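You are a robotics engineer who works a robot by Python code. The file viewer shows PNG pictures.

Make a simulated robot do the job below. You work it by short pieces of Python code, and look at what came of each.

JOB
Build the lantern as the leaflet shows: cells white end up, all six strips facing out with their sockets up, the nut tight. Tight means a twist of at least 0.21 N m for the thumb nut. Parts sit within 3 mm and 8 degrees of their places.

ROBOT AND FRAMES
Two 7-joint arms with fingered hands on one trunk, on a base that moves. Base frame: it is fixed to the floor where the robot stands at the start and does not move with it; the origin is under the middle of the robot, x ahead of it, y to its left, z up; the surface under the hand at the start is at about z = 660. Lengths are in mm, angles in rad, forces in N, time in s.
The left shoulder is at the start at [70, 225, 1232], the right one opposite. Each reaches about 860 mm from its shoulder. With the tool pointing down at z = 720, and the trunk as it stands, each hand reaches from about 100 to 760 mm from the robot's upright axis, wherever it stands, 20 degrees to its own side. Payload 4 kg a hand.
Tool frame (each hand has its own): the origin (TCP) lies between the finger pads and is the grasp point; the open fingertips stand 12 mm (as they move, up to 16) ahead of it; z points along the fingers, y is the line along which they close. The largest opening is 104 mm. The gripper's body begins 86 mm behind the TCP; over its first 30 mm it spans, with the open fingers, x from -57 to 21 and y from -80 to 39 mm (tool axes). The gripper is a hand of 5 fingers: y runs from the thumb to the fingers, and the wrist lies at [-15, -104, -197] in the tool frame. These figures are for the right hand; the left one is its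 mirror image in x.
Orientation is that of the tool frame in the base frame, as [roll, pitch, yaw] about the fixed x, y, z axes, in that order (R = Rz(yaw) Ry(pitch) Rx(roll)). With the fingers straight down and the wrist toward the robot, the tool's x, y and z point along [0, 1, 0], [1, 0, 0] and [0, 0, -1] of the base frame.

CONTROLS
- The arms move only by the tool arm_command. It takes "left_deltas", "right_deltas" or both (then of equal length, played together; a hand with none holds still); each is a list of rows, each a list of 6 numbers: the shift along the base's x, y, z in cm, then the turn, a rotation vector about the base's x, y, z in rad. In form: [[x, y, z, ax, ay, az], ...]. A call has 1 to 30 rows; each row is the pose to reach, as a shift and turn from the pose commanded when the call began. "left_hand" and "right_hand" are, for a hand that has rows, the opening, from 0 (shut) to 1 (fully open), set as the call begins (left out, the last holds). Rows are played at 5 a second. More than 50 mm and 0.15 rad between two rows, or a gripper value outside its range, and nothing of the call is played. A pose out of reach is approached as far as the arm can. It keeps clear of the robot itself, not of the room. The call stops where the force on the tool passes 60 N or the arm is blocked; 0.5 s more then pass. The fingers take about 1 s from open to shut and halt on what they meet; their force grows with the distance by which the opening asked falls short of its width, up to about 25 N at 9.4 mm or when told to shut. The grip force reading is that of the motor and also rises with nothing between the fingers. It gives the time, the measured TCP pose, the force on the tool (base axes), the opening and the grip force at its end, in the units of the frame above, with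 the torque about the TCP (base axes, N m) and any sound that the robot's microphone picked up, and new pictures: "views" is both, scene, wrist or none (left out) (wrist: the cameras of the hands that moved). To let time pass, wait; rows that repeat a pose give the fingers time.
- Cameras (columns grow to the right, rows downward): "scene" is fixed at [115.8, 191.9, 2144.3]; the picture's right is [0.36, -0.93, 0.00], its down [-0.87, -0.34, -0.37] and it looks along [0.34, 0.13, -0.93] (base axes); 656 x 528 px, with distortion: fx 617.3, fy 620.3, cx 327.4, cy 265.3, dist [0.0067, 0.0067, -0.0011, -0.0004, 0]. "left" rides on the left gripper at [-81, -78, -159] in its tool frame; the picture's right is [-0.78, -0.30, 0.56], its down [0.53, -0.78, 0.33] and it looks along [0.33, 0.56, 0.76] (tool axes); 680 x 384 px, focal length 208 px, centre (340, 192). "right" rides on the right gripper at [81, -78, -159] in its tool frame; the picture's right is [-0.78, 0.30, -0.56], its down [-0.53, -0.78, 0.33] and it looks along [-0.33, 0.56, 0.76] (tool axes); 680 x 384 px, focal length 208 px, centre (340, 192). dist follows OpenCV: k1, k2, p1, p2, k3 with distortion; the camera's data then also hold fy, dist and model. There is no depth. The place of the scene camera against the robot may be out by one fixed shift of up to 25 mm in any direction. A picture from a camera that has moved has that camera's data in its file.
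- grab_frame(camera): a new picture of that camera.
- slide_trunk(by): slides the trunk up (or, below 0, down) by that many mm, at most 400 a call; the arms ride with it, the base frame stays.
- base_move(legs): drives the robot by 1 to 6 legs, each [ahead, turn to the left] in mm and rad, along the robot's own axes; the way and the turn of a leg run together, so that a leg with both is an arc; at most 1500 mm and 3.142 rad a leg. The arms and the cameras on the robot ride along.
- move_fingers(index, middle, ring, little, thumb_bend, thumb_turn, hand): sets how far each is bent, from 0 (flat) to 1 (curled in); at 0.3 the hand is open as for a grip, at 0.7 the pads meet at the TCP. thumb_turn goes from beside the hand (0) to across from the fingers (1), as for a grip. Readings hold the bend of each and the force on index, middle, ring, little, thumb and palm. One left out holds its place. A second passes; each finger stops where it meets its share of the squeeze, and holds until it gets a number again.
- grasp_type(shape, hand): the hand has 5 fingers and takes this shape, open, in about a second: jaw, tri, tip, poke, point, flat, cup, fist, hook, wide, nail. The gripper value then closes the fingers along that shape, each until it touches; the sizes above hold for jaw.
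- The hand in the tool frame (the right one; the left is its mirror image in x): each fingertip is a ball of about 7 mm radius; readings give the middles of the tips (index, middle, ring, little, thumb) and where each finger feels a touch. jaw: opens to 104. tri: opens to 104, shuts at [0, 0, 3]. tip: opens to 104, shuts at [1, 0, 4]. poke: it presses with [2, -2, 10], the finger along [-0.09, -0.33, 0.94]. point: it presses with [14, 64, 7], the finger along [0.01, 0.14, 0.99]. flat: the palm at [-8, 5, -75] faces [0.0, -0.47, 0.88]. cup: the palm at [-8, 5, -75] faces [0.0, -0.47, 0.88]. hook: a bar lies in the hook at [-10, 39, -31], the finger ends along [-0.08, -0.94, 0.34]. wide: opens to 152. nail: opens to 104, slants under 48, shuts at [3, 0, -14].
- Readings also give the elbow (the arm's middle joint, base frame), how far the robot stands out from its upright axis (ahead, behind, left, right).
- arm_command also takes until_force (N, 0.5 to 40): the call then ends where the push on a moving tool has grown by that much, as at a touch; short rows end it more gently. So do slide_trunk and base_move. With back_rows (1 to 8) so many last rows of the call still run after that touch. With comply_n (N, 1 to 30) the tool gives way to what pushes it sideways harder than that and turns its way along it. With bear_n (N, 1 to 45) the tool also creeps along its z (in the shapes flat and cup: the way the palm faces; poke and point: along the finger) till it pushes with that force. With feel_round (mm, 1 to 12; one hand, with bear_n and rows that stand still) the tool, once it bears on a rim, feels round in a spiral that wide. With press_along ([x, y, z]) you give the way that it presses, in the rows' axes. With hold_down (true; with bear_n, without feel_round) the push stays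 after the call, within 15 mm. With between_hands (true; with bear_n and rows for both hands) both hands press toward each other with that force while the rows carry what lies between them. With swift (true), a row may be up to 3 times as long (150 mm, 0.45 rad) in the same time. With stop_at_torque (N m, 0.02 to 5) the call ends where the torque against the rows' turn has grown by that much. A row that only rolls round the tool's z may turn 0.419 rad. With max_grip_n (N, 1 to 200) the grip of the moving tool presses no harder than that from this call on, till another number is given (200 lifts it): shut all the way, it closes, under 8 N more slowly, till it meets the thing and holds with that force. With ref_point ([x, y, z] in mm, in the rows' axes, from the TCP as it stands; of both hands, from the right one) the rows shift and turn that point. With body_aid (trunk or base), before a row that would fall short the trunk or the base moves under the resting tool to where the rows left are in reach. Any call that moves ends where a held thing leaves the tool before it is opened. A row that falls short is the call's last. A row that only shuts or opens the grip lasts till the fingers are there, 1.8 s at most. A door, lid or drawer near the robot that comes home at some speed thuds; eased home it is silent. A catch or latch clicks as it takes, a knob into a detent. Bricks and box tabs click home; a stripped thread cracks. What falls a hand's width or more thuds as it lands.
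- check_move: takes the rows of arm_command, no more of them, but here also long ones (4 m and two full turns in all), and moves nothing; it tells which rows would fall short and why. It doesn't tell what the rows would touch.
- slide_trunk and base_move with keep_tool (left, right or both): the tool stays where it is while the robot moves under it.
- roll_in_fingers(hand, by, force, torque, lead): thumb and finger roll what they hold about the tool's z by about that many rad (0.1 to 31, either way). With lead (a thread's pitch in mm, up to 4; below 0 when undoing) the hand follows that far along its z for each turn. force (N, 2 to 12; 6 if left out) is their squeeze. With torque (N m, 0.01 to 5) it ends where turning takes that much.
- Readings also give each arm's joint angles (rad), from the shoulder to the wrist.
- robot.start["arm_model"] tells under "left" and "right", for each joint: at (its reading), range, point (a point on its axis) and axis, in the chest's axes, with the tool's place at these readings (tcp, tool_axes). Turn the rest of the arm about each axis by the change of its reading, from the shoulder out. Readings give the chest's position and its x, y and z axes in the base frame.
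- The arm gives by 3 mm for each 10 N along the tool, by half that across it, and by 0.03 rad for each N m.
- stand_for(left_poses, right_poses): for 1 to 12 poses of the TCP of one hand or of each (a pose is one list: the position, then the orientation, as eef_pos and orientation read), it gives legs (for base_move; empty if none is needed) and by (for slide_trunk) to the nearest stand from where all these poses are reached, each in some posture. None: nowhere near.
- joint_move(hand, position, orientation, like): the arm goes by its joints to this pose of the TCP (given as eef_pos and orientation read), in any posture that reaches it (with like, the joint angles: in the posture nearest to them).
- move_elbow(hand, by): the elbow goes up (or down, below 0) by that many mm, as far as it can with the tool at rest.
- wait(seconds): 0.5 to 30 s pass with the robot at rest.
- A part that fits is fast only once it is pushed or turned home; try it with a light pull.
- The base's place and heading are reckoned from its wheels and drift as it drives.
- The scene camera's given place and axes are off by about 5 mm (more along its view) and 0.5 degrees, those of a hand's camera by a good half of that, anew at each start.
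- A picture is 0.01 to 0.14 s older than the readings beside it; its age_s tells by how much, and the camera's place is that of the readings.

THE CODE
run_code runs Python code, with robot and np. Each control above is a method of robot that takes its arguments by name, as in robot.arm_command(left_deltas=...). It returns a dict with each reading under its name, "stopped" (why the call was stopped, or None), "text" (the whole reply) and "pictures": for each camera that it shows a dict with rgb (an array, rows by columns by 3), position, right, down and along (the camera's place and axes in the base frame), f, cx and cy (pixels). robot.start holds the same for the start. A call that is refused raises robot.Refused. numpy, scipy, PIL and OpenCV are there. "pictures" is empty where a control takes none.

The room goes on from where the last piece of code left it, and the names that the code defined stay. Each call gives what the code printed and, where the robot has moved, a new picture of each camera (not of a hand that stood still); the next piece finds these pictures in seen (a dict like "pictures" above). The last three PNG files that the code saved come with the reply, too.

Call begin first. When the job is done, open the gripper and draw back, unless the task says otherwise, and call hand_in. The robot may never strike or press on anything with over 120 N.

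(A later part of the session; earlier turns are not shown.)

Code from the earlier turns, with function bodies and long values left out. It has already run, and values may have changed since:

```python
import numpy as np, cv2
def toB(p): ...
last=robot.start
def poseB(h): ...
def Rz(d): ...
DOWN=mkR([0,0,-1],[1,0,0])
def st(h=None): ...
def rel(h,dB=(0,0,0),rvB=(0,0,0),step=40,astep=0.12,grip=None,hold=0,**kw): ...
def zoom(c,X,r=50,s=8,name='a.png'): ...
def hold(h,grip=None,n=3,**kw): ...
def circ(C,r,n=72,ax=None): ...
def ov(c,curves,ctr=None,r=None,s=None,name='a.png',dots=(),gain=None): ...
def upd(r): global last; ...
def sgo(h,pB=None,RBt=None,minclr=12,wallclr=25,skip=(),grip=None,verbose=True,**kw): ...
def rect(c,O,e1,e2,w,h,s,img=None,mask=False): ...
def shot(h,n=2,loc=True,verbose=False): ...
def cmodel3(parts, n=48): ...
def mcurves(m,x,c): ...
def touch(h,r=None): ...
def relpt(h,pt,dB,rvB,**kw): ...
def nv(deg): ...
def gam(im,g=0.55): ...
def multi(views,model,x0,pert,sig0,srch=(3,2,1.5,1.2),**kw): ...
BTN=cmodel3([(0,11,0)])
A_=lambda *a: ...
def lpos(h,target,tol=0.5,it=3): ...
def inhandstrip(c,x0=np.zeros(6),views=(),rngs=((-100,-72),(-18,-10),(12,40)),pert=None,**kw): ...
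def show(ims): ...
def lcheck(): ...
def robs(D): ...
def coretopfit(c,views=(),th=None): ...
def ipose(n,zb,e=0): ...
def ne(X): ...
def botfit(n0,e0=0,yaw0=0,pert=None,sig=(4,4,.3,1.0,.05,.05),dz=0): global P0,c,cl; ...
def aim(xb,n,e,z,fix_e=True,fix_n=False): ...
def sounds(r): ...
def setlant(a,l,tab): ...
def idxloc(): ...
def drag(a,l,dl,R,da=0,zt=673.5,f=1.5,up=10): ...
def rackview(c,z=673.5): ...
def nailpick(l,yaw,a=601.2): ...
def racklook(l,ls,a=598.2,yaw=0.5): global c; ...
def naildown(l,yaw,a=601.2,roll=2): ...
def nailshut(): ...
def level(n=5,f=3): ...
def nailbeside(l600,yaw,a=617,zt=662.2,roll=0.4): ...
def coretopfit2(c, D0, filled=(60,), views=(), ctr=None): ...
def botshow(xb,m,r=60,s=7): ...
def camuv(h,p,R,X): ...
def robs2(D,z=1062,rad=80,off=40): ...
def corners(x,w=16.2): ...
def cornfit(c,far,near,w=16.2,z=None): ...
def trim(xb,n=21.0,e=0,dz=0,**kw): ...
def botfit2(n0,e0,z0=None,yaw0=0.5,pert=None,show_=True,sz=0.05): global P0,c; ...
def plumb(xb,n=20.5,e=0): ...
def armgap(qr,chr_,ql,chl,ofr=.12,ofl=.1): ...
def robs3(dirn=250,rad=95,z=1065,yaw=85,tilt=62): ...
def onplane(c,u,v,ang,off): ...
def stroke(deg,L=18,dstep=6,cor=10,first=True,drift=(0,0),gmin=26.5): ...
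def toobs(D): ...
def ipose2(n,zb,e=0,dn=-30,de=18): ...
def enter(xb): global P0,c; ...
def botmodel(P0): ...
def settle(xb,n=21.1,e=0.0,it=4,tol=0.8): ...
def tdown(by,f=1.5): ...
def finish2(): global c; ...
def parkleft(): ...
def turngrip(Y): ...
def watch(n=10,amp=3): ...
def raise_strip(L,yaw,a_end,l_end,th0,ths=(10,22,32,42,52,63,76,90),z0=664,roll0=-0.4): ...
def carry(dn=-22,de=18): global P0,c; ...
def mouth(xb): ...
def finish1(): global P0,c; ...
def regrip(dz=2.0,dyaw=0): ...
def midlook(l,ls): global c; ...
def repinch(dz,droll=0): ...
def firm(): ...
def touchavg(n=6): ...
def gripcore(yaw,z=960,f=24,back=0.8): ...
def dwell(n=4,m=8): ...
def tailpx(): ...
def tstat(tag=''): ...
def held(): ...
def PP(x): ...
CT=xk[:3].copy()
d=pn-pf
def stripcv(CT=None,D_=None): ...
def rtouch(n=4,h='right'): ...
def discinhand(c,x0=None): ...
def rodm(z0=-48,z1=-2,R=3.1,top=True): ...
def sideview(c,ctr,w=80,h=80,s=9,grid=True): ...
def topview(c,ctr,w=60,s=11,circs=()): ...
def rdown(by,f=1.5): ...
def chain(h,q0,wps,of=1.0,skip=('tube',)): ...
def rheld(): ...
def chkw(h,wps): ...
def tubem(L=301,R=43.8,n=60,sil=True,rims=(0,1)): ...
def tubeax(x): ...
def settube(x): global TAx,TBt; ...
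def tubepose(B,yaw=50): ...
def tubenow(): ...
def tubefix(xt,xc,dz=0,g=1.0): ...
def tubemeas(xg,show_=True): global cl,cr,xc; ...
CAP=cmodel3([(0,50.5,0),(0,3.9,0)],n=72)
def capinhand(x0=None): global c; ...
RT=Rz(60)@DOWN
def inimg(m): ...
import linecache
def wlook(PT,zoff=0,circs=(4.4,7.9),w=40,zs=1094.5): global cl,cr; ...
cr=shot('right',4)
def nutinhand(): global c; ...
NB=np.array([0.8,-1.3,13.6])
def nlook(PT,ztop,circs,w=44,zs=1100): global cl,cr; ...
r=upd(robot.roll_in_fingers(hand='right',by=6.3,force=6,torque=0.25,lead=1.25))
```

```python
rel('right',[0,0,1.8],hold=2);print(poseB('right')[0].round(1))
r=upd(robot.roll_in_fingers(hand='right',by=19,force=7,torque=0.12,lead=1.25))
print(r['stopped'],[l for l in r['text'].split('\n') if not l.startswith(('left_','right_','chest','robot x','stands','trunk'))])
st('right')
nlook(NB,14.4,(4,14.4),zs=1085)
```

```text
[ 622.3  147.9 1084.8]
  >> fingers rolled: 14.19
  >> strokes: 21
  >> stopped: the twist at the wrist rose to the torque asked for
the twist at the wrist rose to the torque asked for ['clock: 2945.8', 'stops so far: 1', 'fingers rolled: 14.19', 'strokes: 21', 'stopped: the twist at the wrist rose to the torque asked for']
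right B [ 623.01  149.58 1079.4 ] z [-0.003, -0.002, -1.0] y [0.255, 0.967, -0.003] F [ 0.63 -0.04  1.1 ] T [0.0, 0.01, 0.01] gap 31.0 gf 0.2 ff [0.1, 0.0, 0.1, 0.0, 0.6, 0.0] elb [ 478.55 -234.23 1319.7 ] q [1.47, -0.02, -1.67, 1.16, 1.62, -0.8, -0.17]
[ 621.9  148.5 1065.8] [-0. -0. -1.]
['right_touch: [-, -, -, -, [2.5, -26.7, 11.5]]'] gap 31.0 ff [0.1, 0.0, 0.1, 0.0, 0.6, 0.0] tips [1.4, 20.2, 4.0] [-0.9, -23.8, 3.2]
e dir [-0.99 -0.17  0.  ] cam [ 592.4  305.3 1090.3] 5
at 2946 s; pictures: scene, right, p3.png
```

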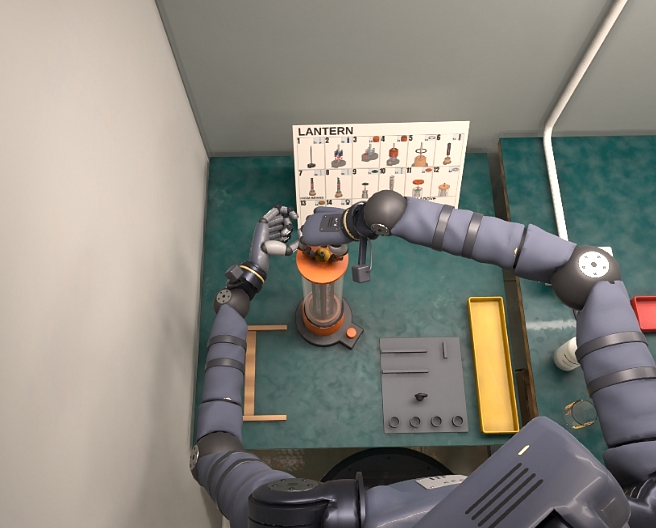

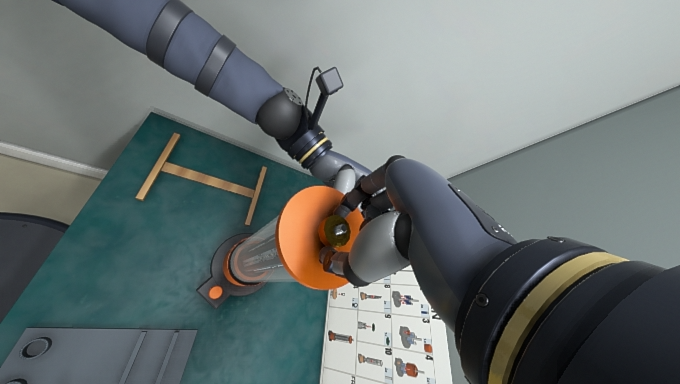

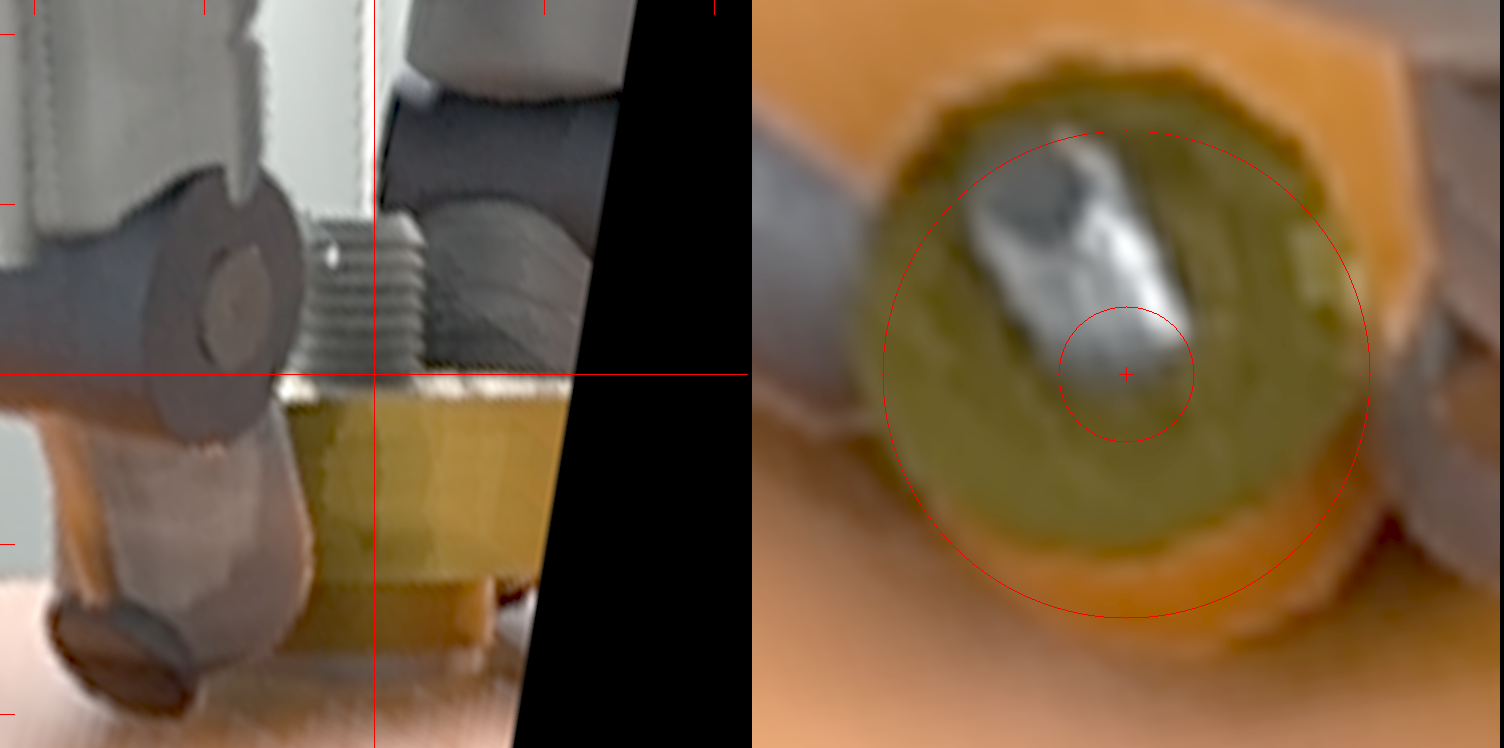

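```python
rel('right',[0,0,3.8],hold=2);hold('right',0.36,n=3);print(poseB('right')[0].round(1),last['right_fingertips'])
def nutpos(z=1084.7):
    global cr
    cr=shot('right',5);p,R=cr['tool']
    x=multi([cr],cmodel3([(0,14.6,0)],n=48),[CT[0]+1.3,CT[1]-0.2,z,0,0],[(0,0),(1,0),(-1,0),(0,1),(0,-1)],[2,2,.1,.1,.1],srch=(2,1.5))
    print('nut in tool',(R.T@(x[:3]-p)).round(1))
    show([topview(cr,p+R@A_(0,-1,(R.T@(x[:3]-p))[2]),w=60,s=12,circs=(4,14.8))]);return x
x=nutpos()
```

```text
[ 621.9  149.5 1083.5] [[-0.3, 25.8, 4.1], [-8.7, -4.6, -47.8], [-24.7, -7.1, -55.4], [-37.4, -9.5, -61.2], [0.2, -25.3, 2.4]]
best [ 619.68  147.94 1084.7     0.      0.  ] score 33 of 48
nut in tool [ 2.4 -1.3 -1.1]
at 2948 s; pictures: scene, right, p4.png
```

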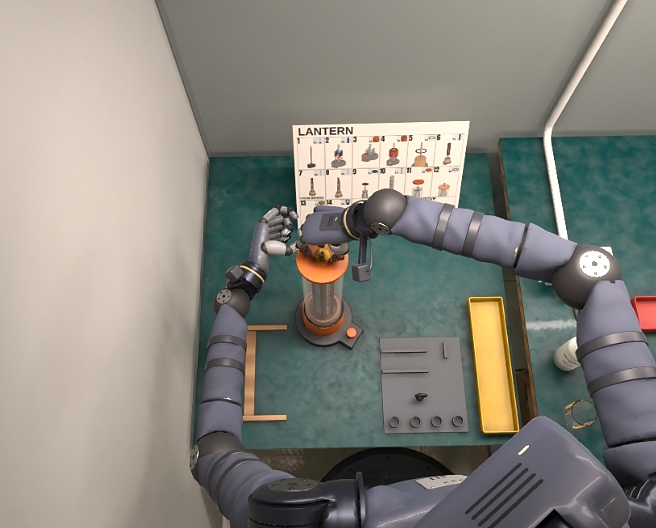

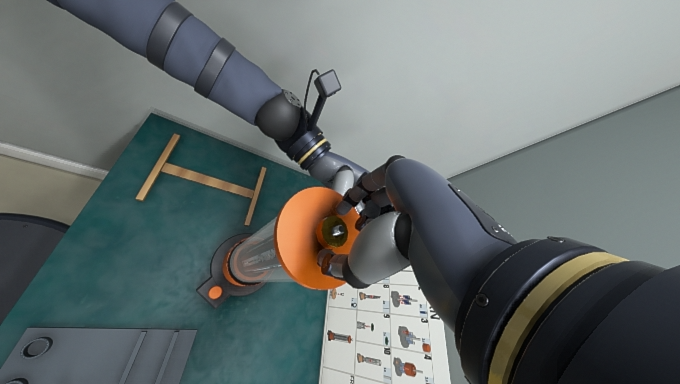

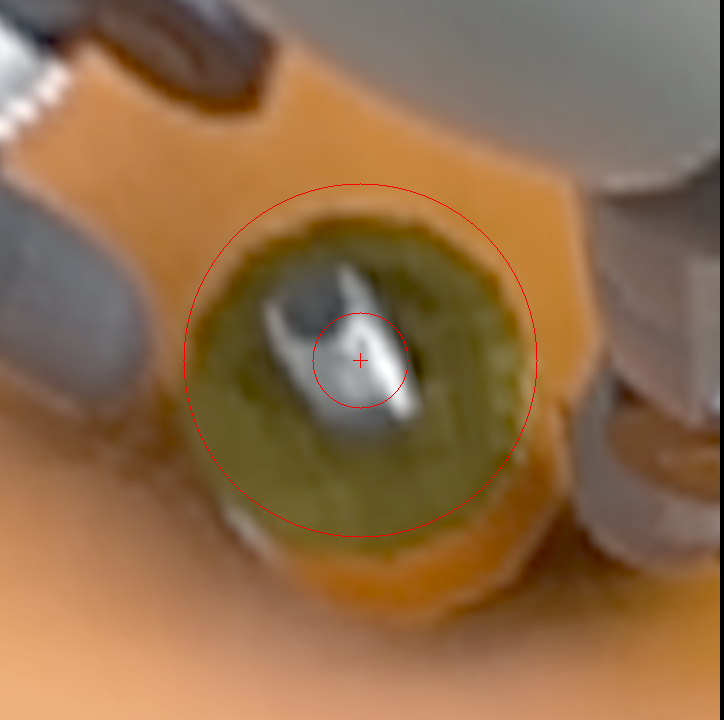

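```python
rel('right',[-1.6,0.4,0],hold=2,until_force=3);print(poseB('right')[0].round(1))
def ftmean(s=1.0,h='right'):
    F=[];T=[]
    for k in range(int(s*2)):
        r=upd(robot.wait(seconds=0.5));F.append(toB(r[h+'_mean force']));T.append(toB(r[h+'_wrist_torque']))
    return np.mean(F,0),np.mean(T,0)
F0,T0=ftmean(3);print(F0.round(2),T0.round(3))
r=hold('right',0.0,n=6,max_grip_n=10);st('right');rtouch(2)
r=hold('right',0.0,n=5,max_grip_n=22);st('right');Tt=rtouch(3);print(last['right_fingertips'])
F1,T1=ftmean(2);print(F1.round(2),T1.round(3))
```

```text
[ 622.2  149.9 1083.5]
[0.01 0.01 0.04] [-0.01 -0.01  0.01]
right B [ 622.47  150.12 1083.4 ] z [-0.002, -0.0, -1.0] y [0.255, 0.967, -0.001] F [ 0.73  1.   -0.3 ] T [-0.04, 0.01, 0.0] gap 24.2 gf 10.2 ff [8.8, 0.1, 0.1, 0.0, 7.9, 0.1] elb [ 476.86 -232.03 1320.5 ] q [1.47, -0.02, -1.67, 1.17, 1.62, -0.8, -0.16]
[[1.0, 12.1, 3.4], [-0.3, -16.0, 3.0]] 24.2 9.8 [8.9, 0.0, 0.0, 0.0, 7.8, 0.0]
right B [ 621.99  150.   1083.5 ] z [-0.004, 0.002, -1.0] y [0.254, 0.967, 0.001] F [-0.76 -0.01  0.5 ] T [-0.01, 0.03, 0.04] gap 20.0 gf 21.5 ff [20.3, 0.0, 0.1, 0.0, 19.9, 0.0] elb [ 476.86 -232.03 1320.5 ] q [1.47, -0.02, -1.67, 1.17, 1.62, -0.8, -0.16]
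[[0.2, 12.4, 3.9], [0.4, -16.0, 2.8]] 20.0 21.7 [20.4, 0.0, 0.1, 0.0, 19.9, 0.1]
[[-0.3, 16.4, 4.3], [-9.2, -0.9, -59.0], [-24.8, -4.1, -64.5], [-36.7, -5.4, -70.5], [0.0, -20.0, 3.0]]
[-0.47  0.33  0.19] [-0.   -0.    0.03]
at 2960 s; pictures: scene, right
```

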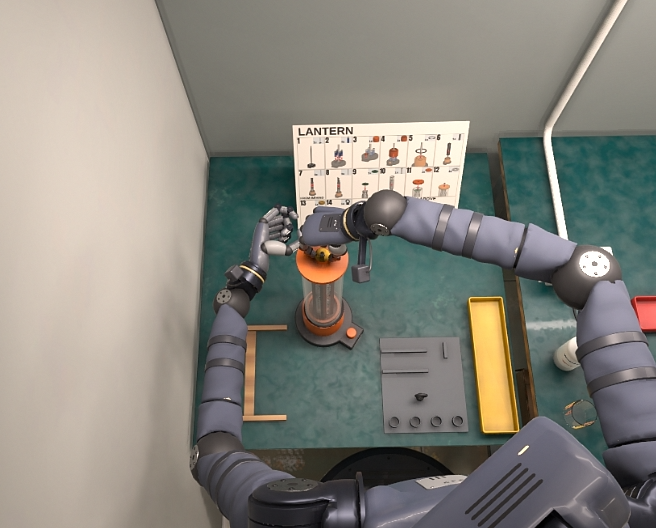

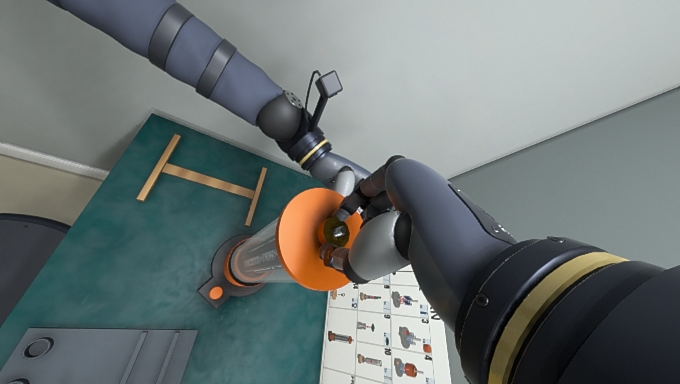

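```python
NAx=np.array([0.3,-1.8,3.3])
def yawof(): 
    R=poseB('right')[1];return np.degrees(np.arctan2(R[1,1],R[0,1]))
def twist(da,n=3):
    p,R=poseB('right');r=relpt('right',p+R@NAx,[0,0,0],[0,0,da],astep=0.02,hold=1,until_force=4)
    sounds(r);F,T=ftmean(n/2);p,R=poseB('right')
    Tn=T-np.cross(R@NAx/1000,F)
    print('yaw %.1f'%yawof(),'F',F.round(1),'Tz %.3f'%(Tn[2]),'T',T.round(2),last['right_fingertips'][0],last['right_fingertips'][4],last['right_finger forces'][0],last['right_finger forces'][4],r['stopped']);return Tn[2],F
for k in range(6):
    t,F=twist(-0.05)
    if t>0.26 or np.linalg.norm(F[:2])>3:break
```

```text
yaw 72.4 F [-0.   1.7  0.1] Tz 0.068 T [ 0.04 -0.03  0.07] [-0.3, 16.4, 4.3] [-0.6, -20.3, 2.5] 22.2 21.4 None
yaw 69.9 F [-0.2 -0.4  0.2] Tz 0.150 T [ 0.06 -0.01  0.15] [-0.3, 16.4, 4.3] [-0.8, -19.8, 1.6] 21.4 21.6 None
yaw 67.0 F [-0.4  1.  -0.1] Tz 0.165 T [0.02 0.01 0.16] [-0.3, 16.4, 4.3] [-0.8, -19.8, 1.6] 22.5 21.1 None
yaw 64.1 F [1.4 1.8 0.4] Tz 0.126 T [ 0.02 -0.01  0.13] [-0.3, 16.4, 4.3] [0.2, -19.3, 3.2] 22.3 19.9 None
yaw 61.4 F [ 1.6  1.6 -0.2] Tz 0.176 T [ 0.02 -0.02  0.18] [-0.3, 16.4, 4.3] [-0.6, -19.2, 3.5] 22.4 20.5 None
yaw 58.3 F [ 0.9  1.5 -1.6] Tz 0.167 T [ 0.04 -0.01  0.17] [-0.3, 16.4, 4.3] [-0.6, -19.2, 3.5] 21.8 20.3 None
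at 2976 s; pictures: scene, right
```

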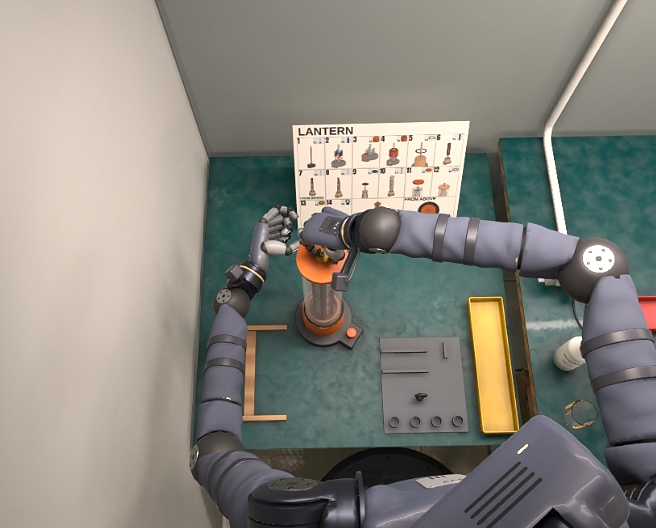

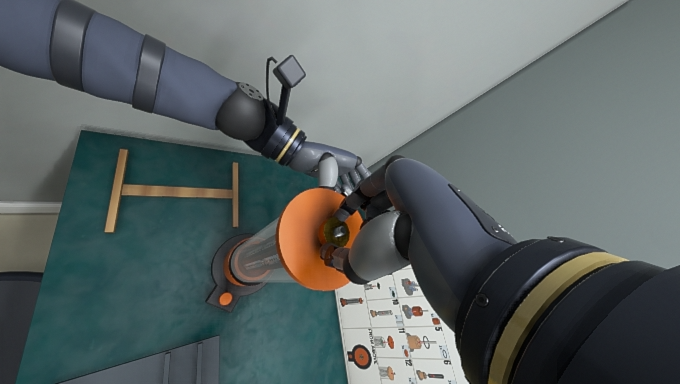

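```python
def nutimg():
    c=shot('right',6,loc=False);p,R=c['tool']
    return gam(rect(c,p+R@A_(20,19,-1.2),-R[:,0],-R[:,1],40,40,14))
ims=[nutimg()]
for k in range(4):
    t,F=twist(-0.065,4)
    if k in(1,3):ims.append(nutimg())
    if t>0.26 or np.linalg.norm(F[:2])>3.2:break
show(ims)
```

```text
yaw 54.7 F [1.7 1.6 0.3] Tz 0.180 T [ 0.02 -0.02  0.18] [-0.3, 16.4, 4.3] [-0.6, -19.2, 3.5] 22.5 20.3 None
  >> stopped in row 5 (right hand): the force on the tool changed by as much as was asked; the commanded pose now lies on the row's line, as far along as the tool got
yaw 51.5 F [1.  0.9 0. ] Tz 0.148 T [ 0.01 -0.03  0.15] [-0.3, 16.4, 4.3] [0.9, -20.0, 2.9] 22.0 20.7 stopped in row 5 (right hand): the force on the tool changed by as much as was asked; the commanded pose now lies on the row's line, as far along as the tool got
yaw 47.9 F [-0.7  1.9  0. ] Tz 0.196 T [ 0.02 -0.01  0.19] [-0.3, 16.4, 4.3] [0.9, -20.0, 2.9] 22.5 21.4 None
yaw 44.2 F [-0.5  1.5 -0.2] Tz 0.173 T [ 0.04 -0.01  0.17] [-0.3, 16.4, 4.3] [-0.8, -20.0, 3.1] 22.2 21.3 None
at 2990 s; pictures: scene, right, p5.png
```

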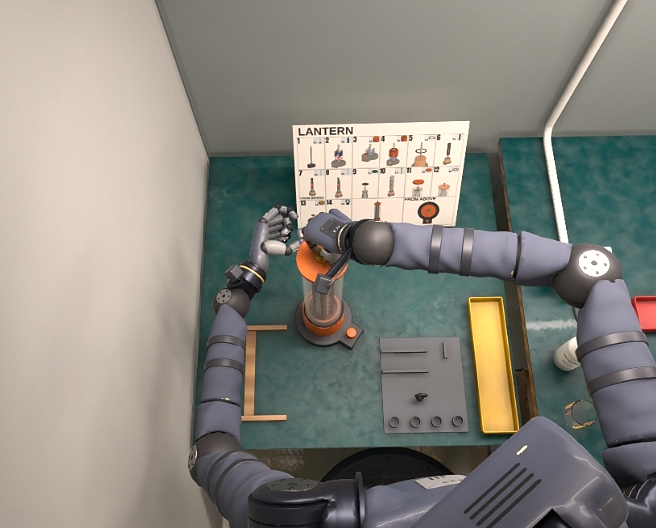

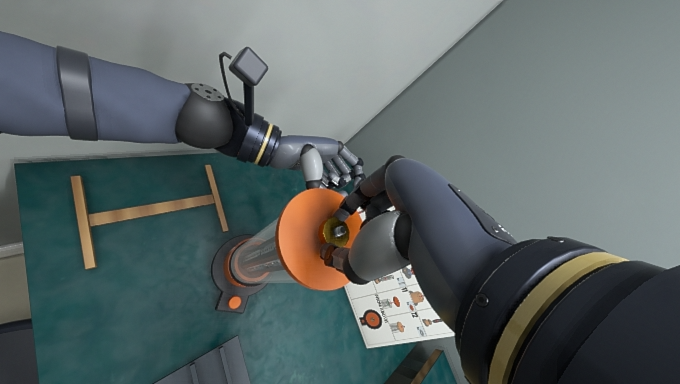

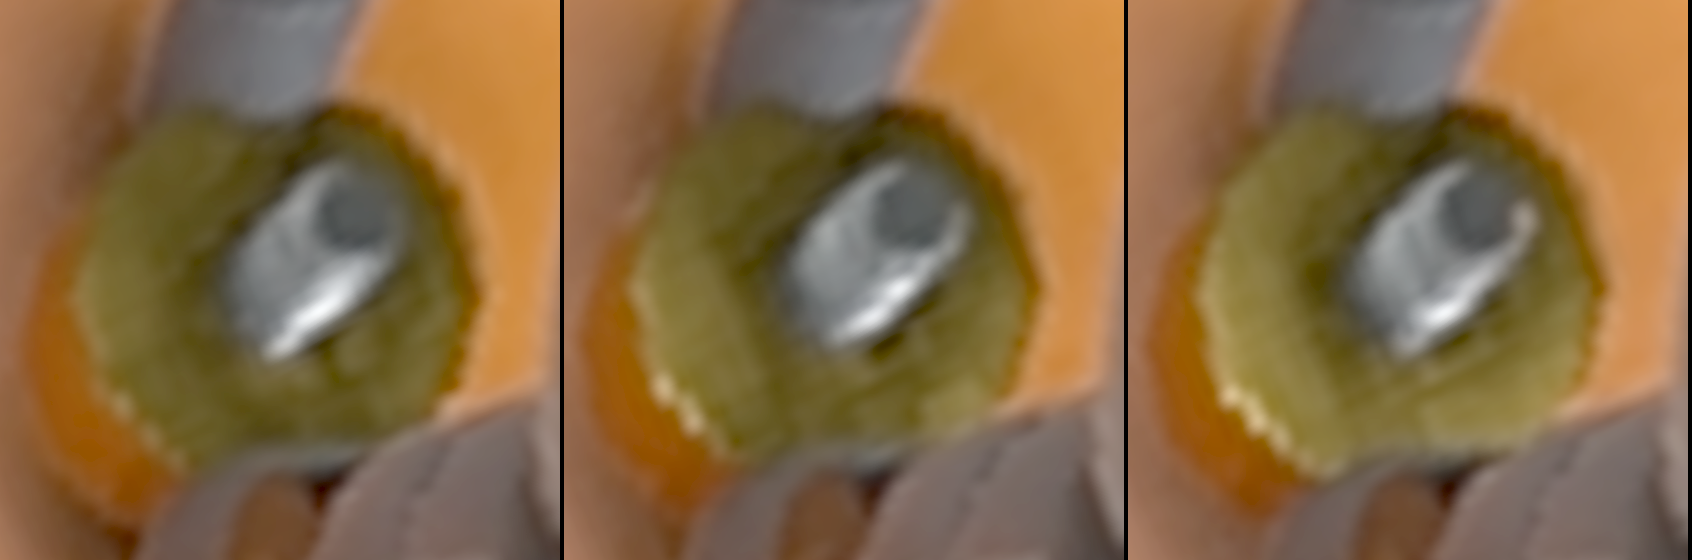

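```python
p,R=poseB('right');AX=p+R@NAx;print(AX.round(1))
def regrip(yaw,AXp,z=1083.5,grip=22):
    p,R=poseB('right');relpt('right',p+R@NAx,[0,0,0],[0,0,0.06],astep=0.03,hold=1)
    hold('right',0.38,n=4)
    Rn=Rz(yaw)@DOWN;tg=A_(AXp[0],AXp[1],z-NAx[2])-Rn@NAx
    sgo('right',tg,Rn,step=5,astep=0.06,skip=('rod','capl','core'),until_force=4,verbose=False)
    lpos('right',tg,tol=0.7,it=2)
    hold('right',0.0,n=6,max_grip_n=10);hold('right',0.0,n=4,max_grip_n=grip);rtouch(2)
    F,T=ftmean(1);print('yaw',round(yawof(),1),F.round(1),T.round(2));return F
F=regrip(85,AX+[0.2,0.4,0])
if np.linalg.norm(F[:2])<2.5:
    for k in range(9):
        t,F=twist(-0.08,4)
        if t>0.27 or np.linalg.norm(F[:2])>3.2:break
```

```text
[ 619.   148.8 1079.5]
[[-1.3, 12.2, 4.3], [-0.4, -17.4, 2.6]] 19.5 21.8 [20.8, 0.0, 0.0, 0.1, 21.2, 0.0]
yaw 85.3 [ 0.3 -0.2 -0. ] [0.01 0.02 0.08]
yaw 80.9 F [-0.1  0.2  0.1] Tz 0.165 T [0.01 0.03 0.16] [2.4, 16.1, 3.8] [0.0, -21.2, 2.7] 20.3 21.0 None
yaw 76.1 F [-2.1  0.  -0. ] Tz 0.086 T [0.03 0.01 0.08] [3.2, 12.9, 3.0] [5.1, -17.7, 1.8] 16.5 18.3 None
yaw 71.2 F [-4.1  2.3  0.1] Tz -0.031 T [ 0.01 -0.   -0.04] [2.0, 12.9, 3.0] [1.4, -17.1, 1.9] 17.2 18.5 None
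at 3013 s; pictures: scene, right
```

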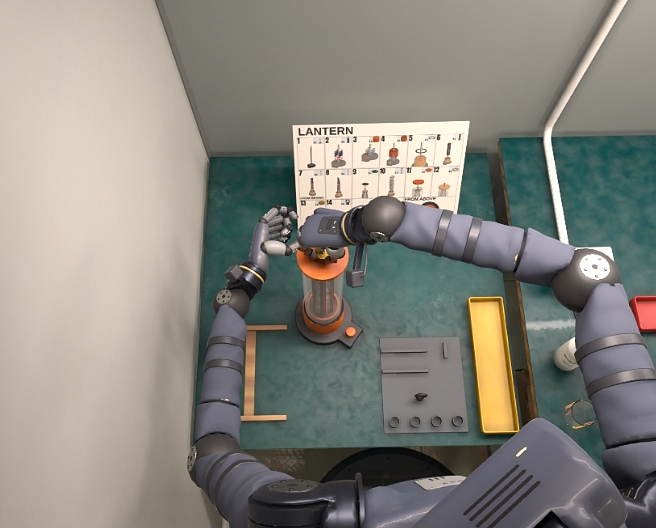

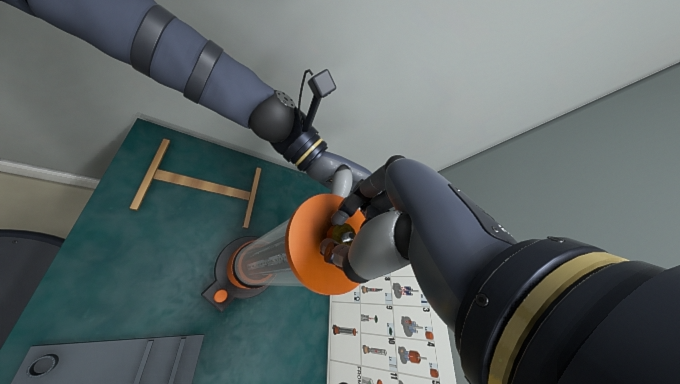

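```python
F,T=ftmean(1);print(F.round(2),T.round(2));rtouch(3);st('right')
cl=shot('left',3);cr=shot('right',4);sc=shot('scene',3)
xc=multi([cr],CAP,[CT[0]+6,CT[1]-3,1068.4,0,0],[(0,0),(3,0),(-3,0),(0,3),(0,-3),(5,-3)],[5,5,.2,.2,.2])
show([sideview(cl,A_(CT[0],CT[1],1075),w=110,h=70,s=8),ov(cr,mcurves(CAP,xc,cr),ctr=xc[:3],r=70,s=5,name=None,gain=0.8)])
```

```text
[-4.18  2.01 -0.14] [ 0.03  0.02 -0.06]
no touch
right B [ 617.39  150.92 1085.1 ] z [-0.003, 0.005, -1.0] y [0.322, 0.947, 0.004] F [-4.92  0.4  -0.4 ] T [0.04, 0.03, -0.03] gap 16.5 gf 0.1 ff [0.1, 0.0, 0.1, 0.0, 0.0, 0.0] elb [ 477.31 -239.35 1308.2 ] q [1.45, -0.01, -1.62, 1.22, 1.49, -0.83, -0.02]
best [ 632.8   141.69 1068.43   -0.06   -0.04] score 53 of 144
e dir [-0.99 -0.17  0.  ] cam [ 592.2  304.5 1091.7] 4
at 3016 s; pictures: scene, right, p6.png
```

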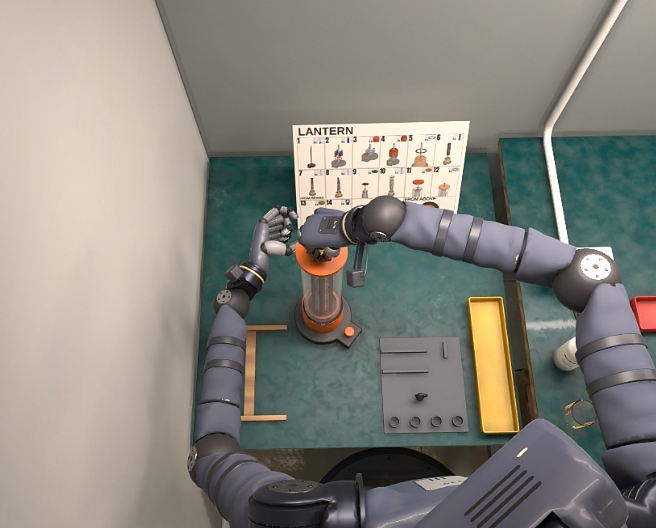

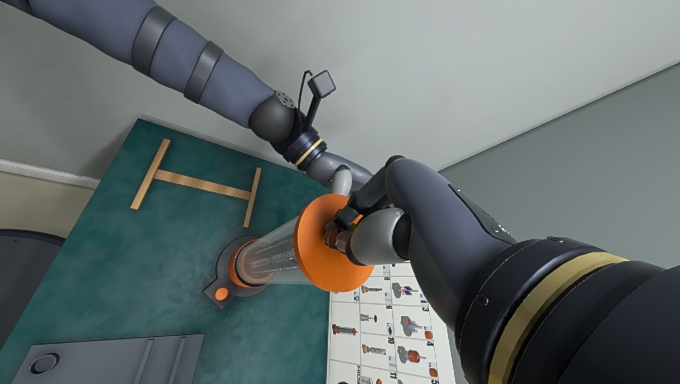

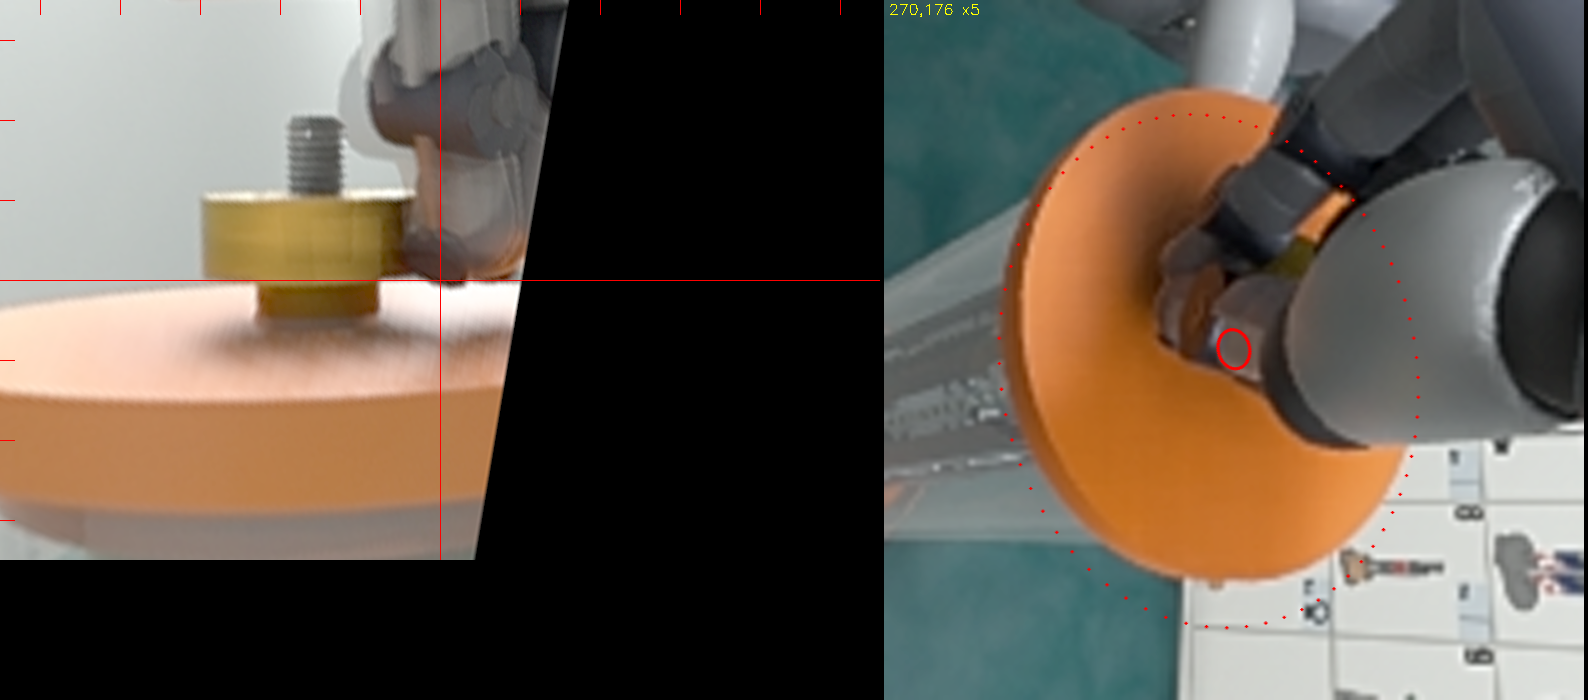

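```python
F,T=ftmean(1);print(F.round(2),T.round(2));touch('right');print(last['right_fingertips'])
d=A_(F[0],F[1],0);d=nv(d) if np.linalg.norm(d)>1.5 else A_(-0.95,0.3,0)
for k in range(4):
    r=rel('right',d*5,step=0.8,hold=1);sounds(r)
    F,T=ftmean(0.5);print(poseB('right')[0].round(1),F.round(1));touch('right')
    if np.linalg.norm(F[:2])<1.0:break
    d=nv(0.5*d+0.5*nv(A_(F[0],F[1],0)))
cl=shot('left',3)
show([sideview(cl,A_(CT[0],CT[1],1075),w=110,h=70,s=8)])
```

```text
[-5.11  0.23 -0.17] [-0.01  0.03  0.02]
['right_touch: [[-1.3, -1.0, 3.8], -, -, -, -]'] gap 0.2 ff [7.7, 0.1, 0.0, 0.0, 0.0, 0.0] tips [2.2, 1.5, 3.6] [-1.0, -9.5, 3.7]
[[2.2, 1.5, 3.6], [-9.4, -4.2, -47.7], [-25.2, -7.6, -55.8], [-37.0, -8.3, -61.8], [-1.0, -9.5, 3.7]]
Traceback (most recent call last):
  File "code521", line 2, in <module>
    d=A_(F[0],F[1],0);d=nv(d) if np.linalg.norm(d)>1.5 else A_(-0.95,0.3,0)
                        ~~^^^
  File "code145", line 2, in nv
    def nv(deg): return np.array([np.cos(np.radians(deg)),np.sin(np.radians(deg)),0])
                        ~~~~~~~~^^^^^^^^^^^^^^^^^^^^^^^^^^^^^^^^^^^^^^^^^^^^^^^^^^^^^
ValueError: setting an array element with a sequence. The requested array has an inhomogeneous shape after 1 dimensions. The detected shape was (3,) + inhomogeneous part.
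at 3017 s; pictures: scene
```

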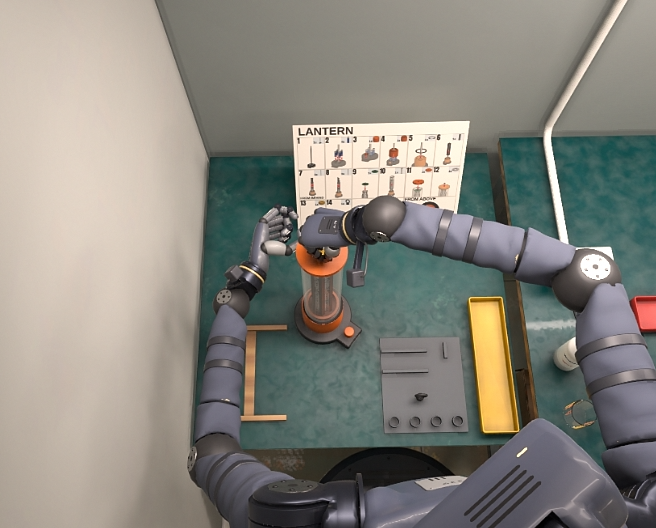

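```python
un=lambda v:np.array(v,float)/np.linalg.norm(v)
d=un([F[0],F[1],0])
for k in range(5):
    r=rel('right',d*4.5,step=0.7,hold=1);sounds(r)
    F,T=ftmean(0.5);print(poseB('right')[0].round(1),F.round(1));touch('right')
    if np.linalg.norm(F[:2])<1.0:break
    d=un(0.5*d+0.5*un([F[0],F[1],0]))
cl=shot('left',3)
show([sideview(cl,A_(CT[0],CT[1],1075),w=110,h=70,s=8)])
```

```text
[ 611.9  151.7 1085.6] [-4.7  0.7 -1.4]
['right_touch: [[-1.2, 0.1, 3.9], -, -, -, -]'] gap 0.2 ff [7.2, 0.0, 0.1, 0.0, 0.0, 0.1] tips [2.1, 2.7, 3.3] [-1.1, -9.7, 3.6]
[ 610.4  151.8 1083.9] [-3.9  1.1 -1.2]
[] gap 0.2 ff [0.1, 0.0, 0.0, 0.0, 0.1, 0.1] tips [2.2, 1.9, 4.1] [-1.1, -9.7, 3.6]
  >> stopped in row 8 (right hand): the held thing left the tool; the commanded pose is now the measured one
[ 606.4  152.2 1085. ] [0.1 0.1 0.2]
[] gap 0.2 ff [0.1, 0.0, 0.1, 0.0, 0.0, 0.0] tips [1.9, 3.3, 4.2] [-1.5, -7.8, 4.3]
e dir [-0.99 -0.16  0.  ] cam [ 593.2  305.4 1090.7] 4
at 3027 s; pictures: scene, right, p0.png
```

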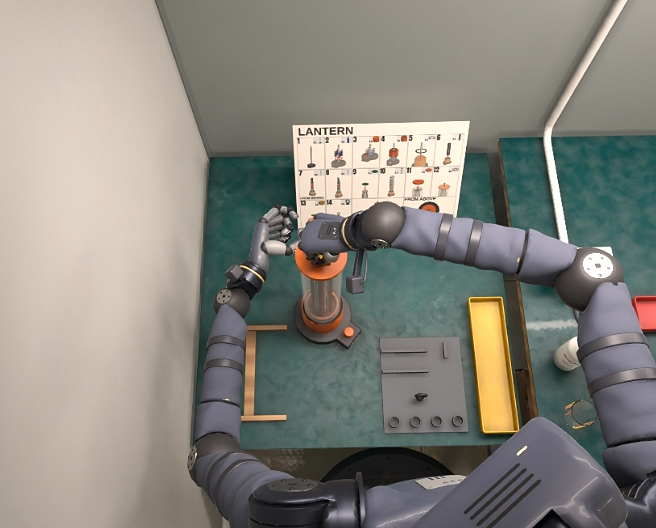

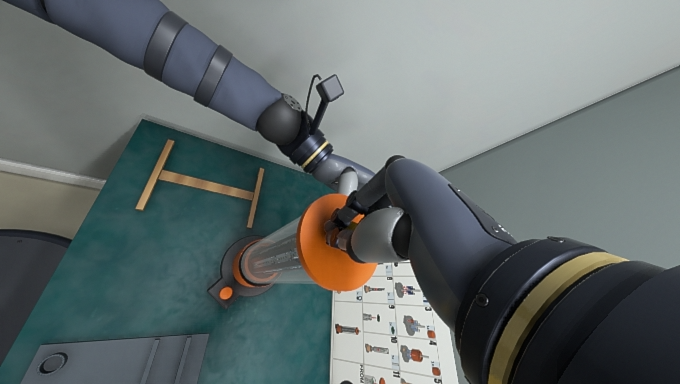

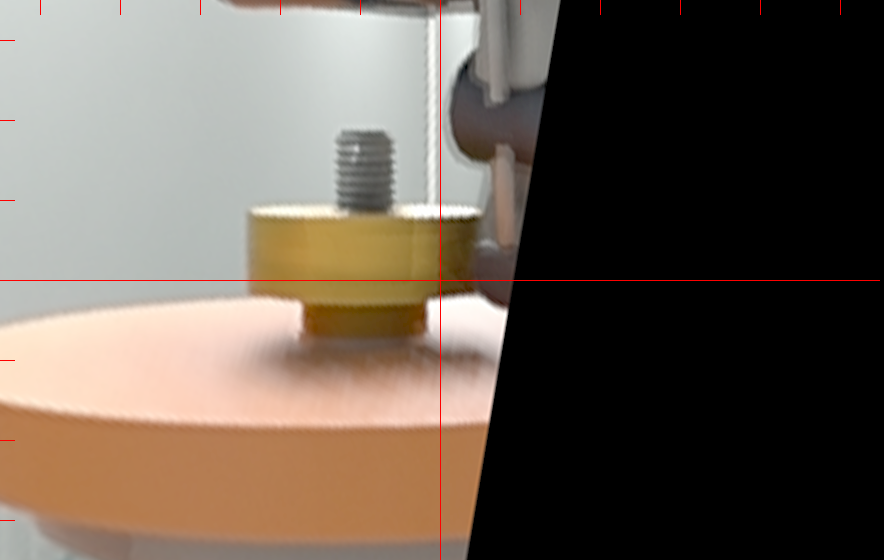

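```python
rel('right',[-4,0,0],step=2);rel('right',[0,0,45],step=8,until_force=3)
hold('right',0.38,n=4,max_grip_n=10)
sgo('right',A_(600,95,1135),RT,step=15,astep=0.06,skip=('rod',))
cl=shot('left',4);cr=shot('right',5);sc=shot('scene',4)
xc=multi([cr],CAP,[CT[0]+9,CT[1],1068.4,0,0],[(0,0),(3,0),(-3,0),(0,3),(0,-3),(0,6),(0,-6)],[5,5,.2,.2,.2])
show([sideview(cl,A_(CT[0],CT[1],1075),w=110,h=70,s=8),ov(cr,mcurves(CAP,xc,cr),ctr=xc[:3],r=60,s=5,name=None,gain=0.8)])
show([gam(zoom(sc,(322,295),r=75,s=5,name=None)),gam(zoom(cr,A_(CT[0],CT[1],730),r=50,s=7,name=None))])
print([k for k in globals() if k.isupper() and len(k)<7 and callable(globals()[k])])
```

```text
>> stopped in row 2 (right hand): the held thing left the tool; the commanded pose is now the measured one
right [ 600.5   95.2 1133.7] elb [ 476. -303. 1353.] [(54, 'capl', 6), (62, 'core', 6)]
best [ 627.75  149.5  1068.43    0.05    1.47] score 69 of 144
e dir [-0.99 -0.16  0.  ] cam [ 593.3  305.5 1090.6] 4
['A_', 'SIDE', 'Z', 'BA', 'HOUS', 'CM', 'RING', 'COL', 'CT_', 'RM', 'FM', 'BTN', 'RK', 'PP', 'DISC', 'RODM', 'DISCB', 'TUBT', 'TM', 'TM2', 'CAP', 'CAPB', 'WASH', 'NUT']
at 3036 s; pictures: scene, right, p1.png, p2.png
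```

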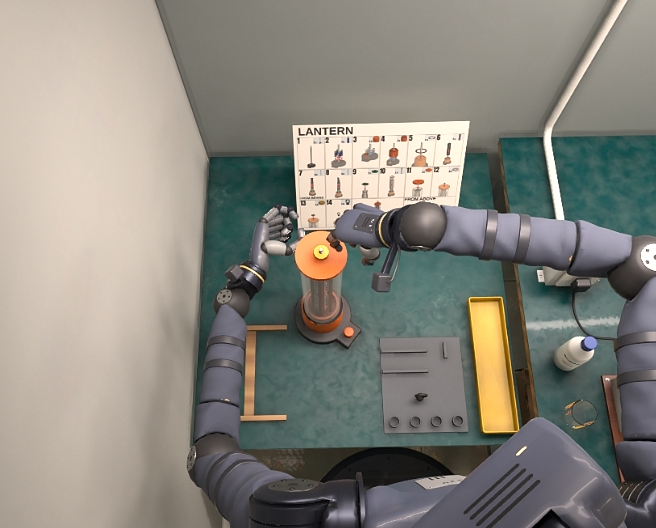

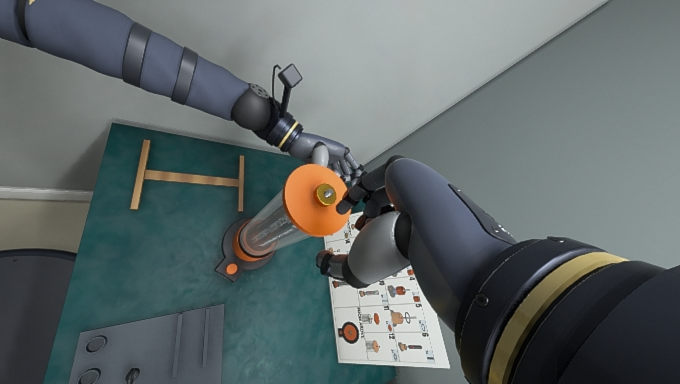

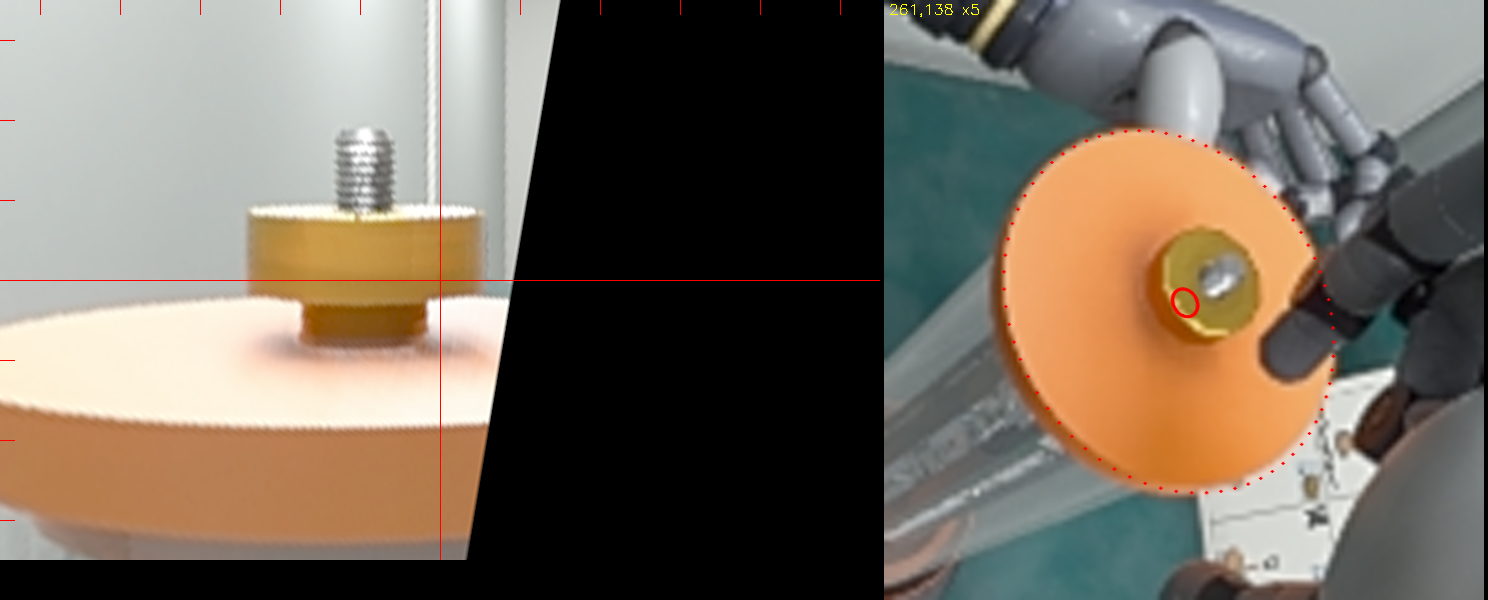

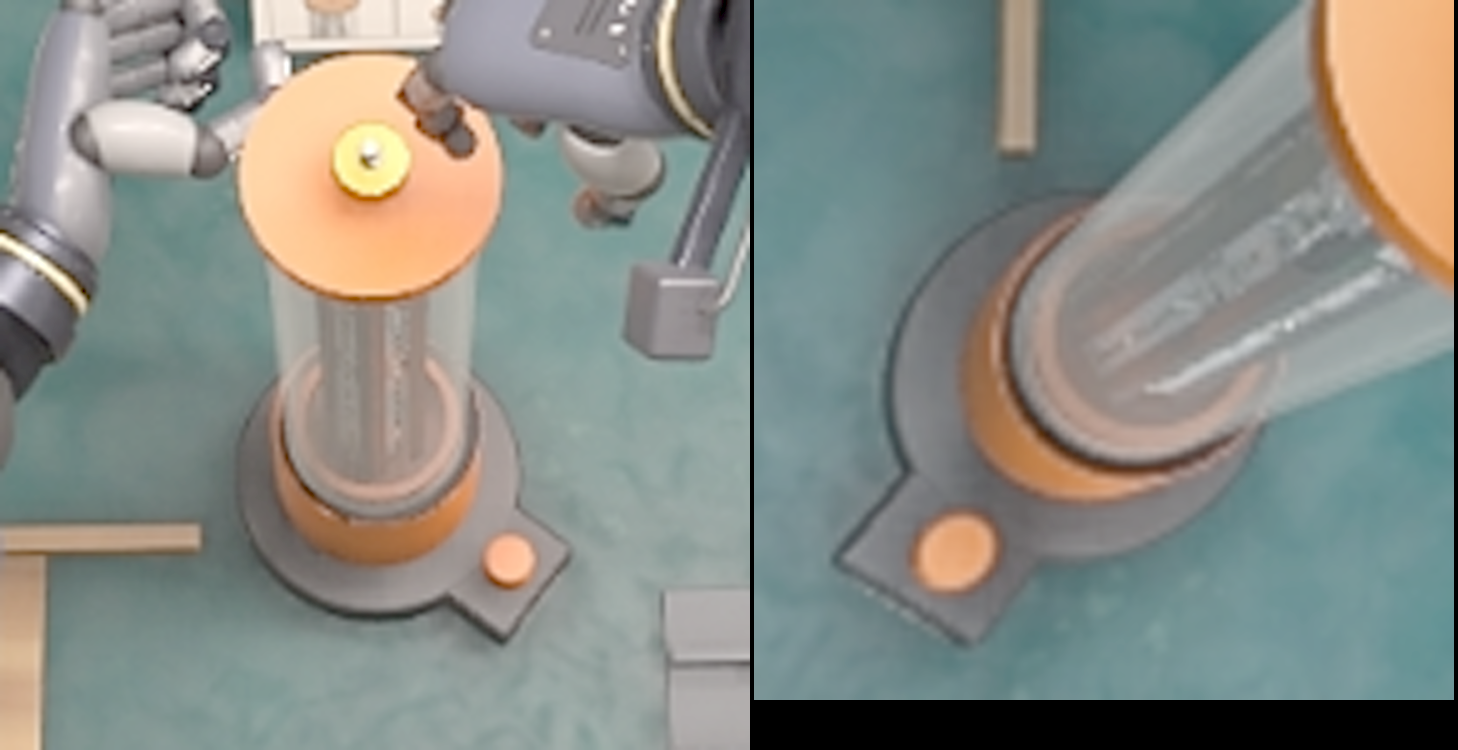

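```python
allsrc={k:''.join(linecache.cache[k][2]) for k in linecache.cache if k.startswith('code')}
st0=[(0,0),(3,0),(-3,0),(0,3),(0,-3)]
xcap=multi([cr,sc],CAP,[627.7,149.5,1068.4,0,0],st0,[5,5,.2,.2,.2])
xbs=multi([cr,sc],cmodel3([(0,70,0)],n=90),[626,149.5,681,0,0],st0,[5,5,.5,.1,.1])
xrg=multi([cr,sc],cmodel3([(0,48,1)],n=90),[626,149.5,757,0,0],st0,[5,5,.3,.1,.1])
xbt=multi([cr,sc],BTN,[577,84,699.6,0,0],st0,[3,3,.3,.2,.2])
d=xbt[:2]-xcap[:2];print(np.hypot(*d),np.degrees(np.arctan2(d[1],d[0]))%360)
cv=[circ(A_(xcap[0],xcap[1],681),70,60),circ(A_(xcap[0],xcap[1],757),48,50),circ(xbt[:3],11,20),circ(xcap[:3],50.5,50)]
show([ov(sc,cv,ctr=(322,295),r=70,s=5,name=None,gain=0.8),ov(cr,cv,ctr=(280,225),r=75,s=5,name=None,gain=0.8)])
```

```text
best [ 628.36  150.44 1066.86    0.11    1.14] score 149 of 144
best [628.09 150.29 679.15   0.01   0.02] score 109 of 90
best [628.14 149.06 756.99   0.    -0.  ] score 59 of 32
best [577.13  86.35 699.65   0.    -0.04] score 77 of 48
82.04664554669831 231.361751543897
at 3036 s; pictures: p3.png
```

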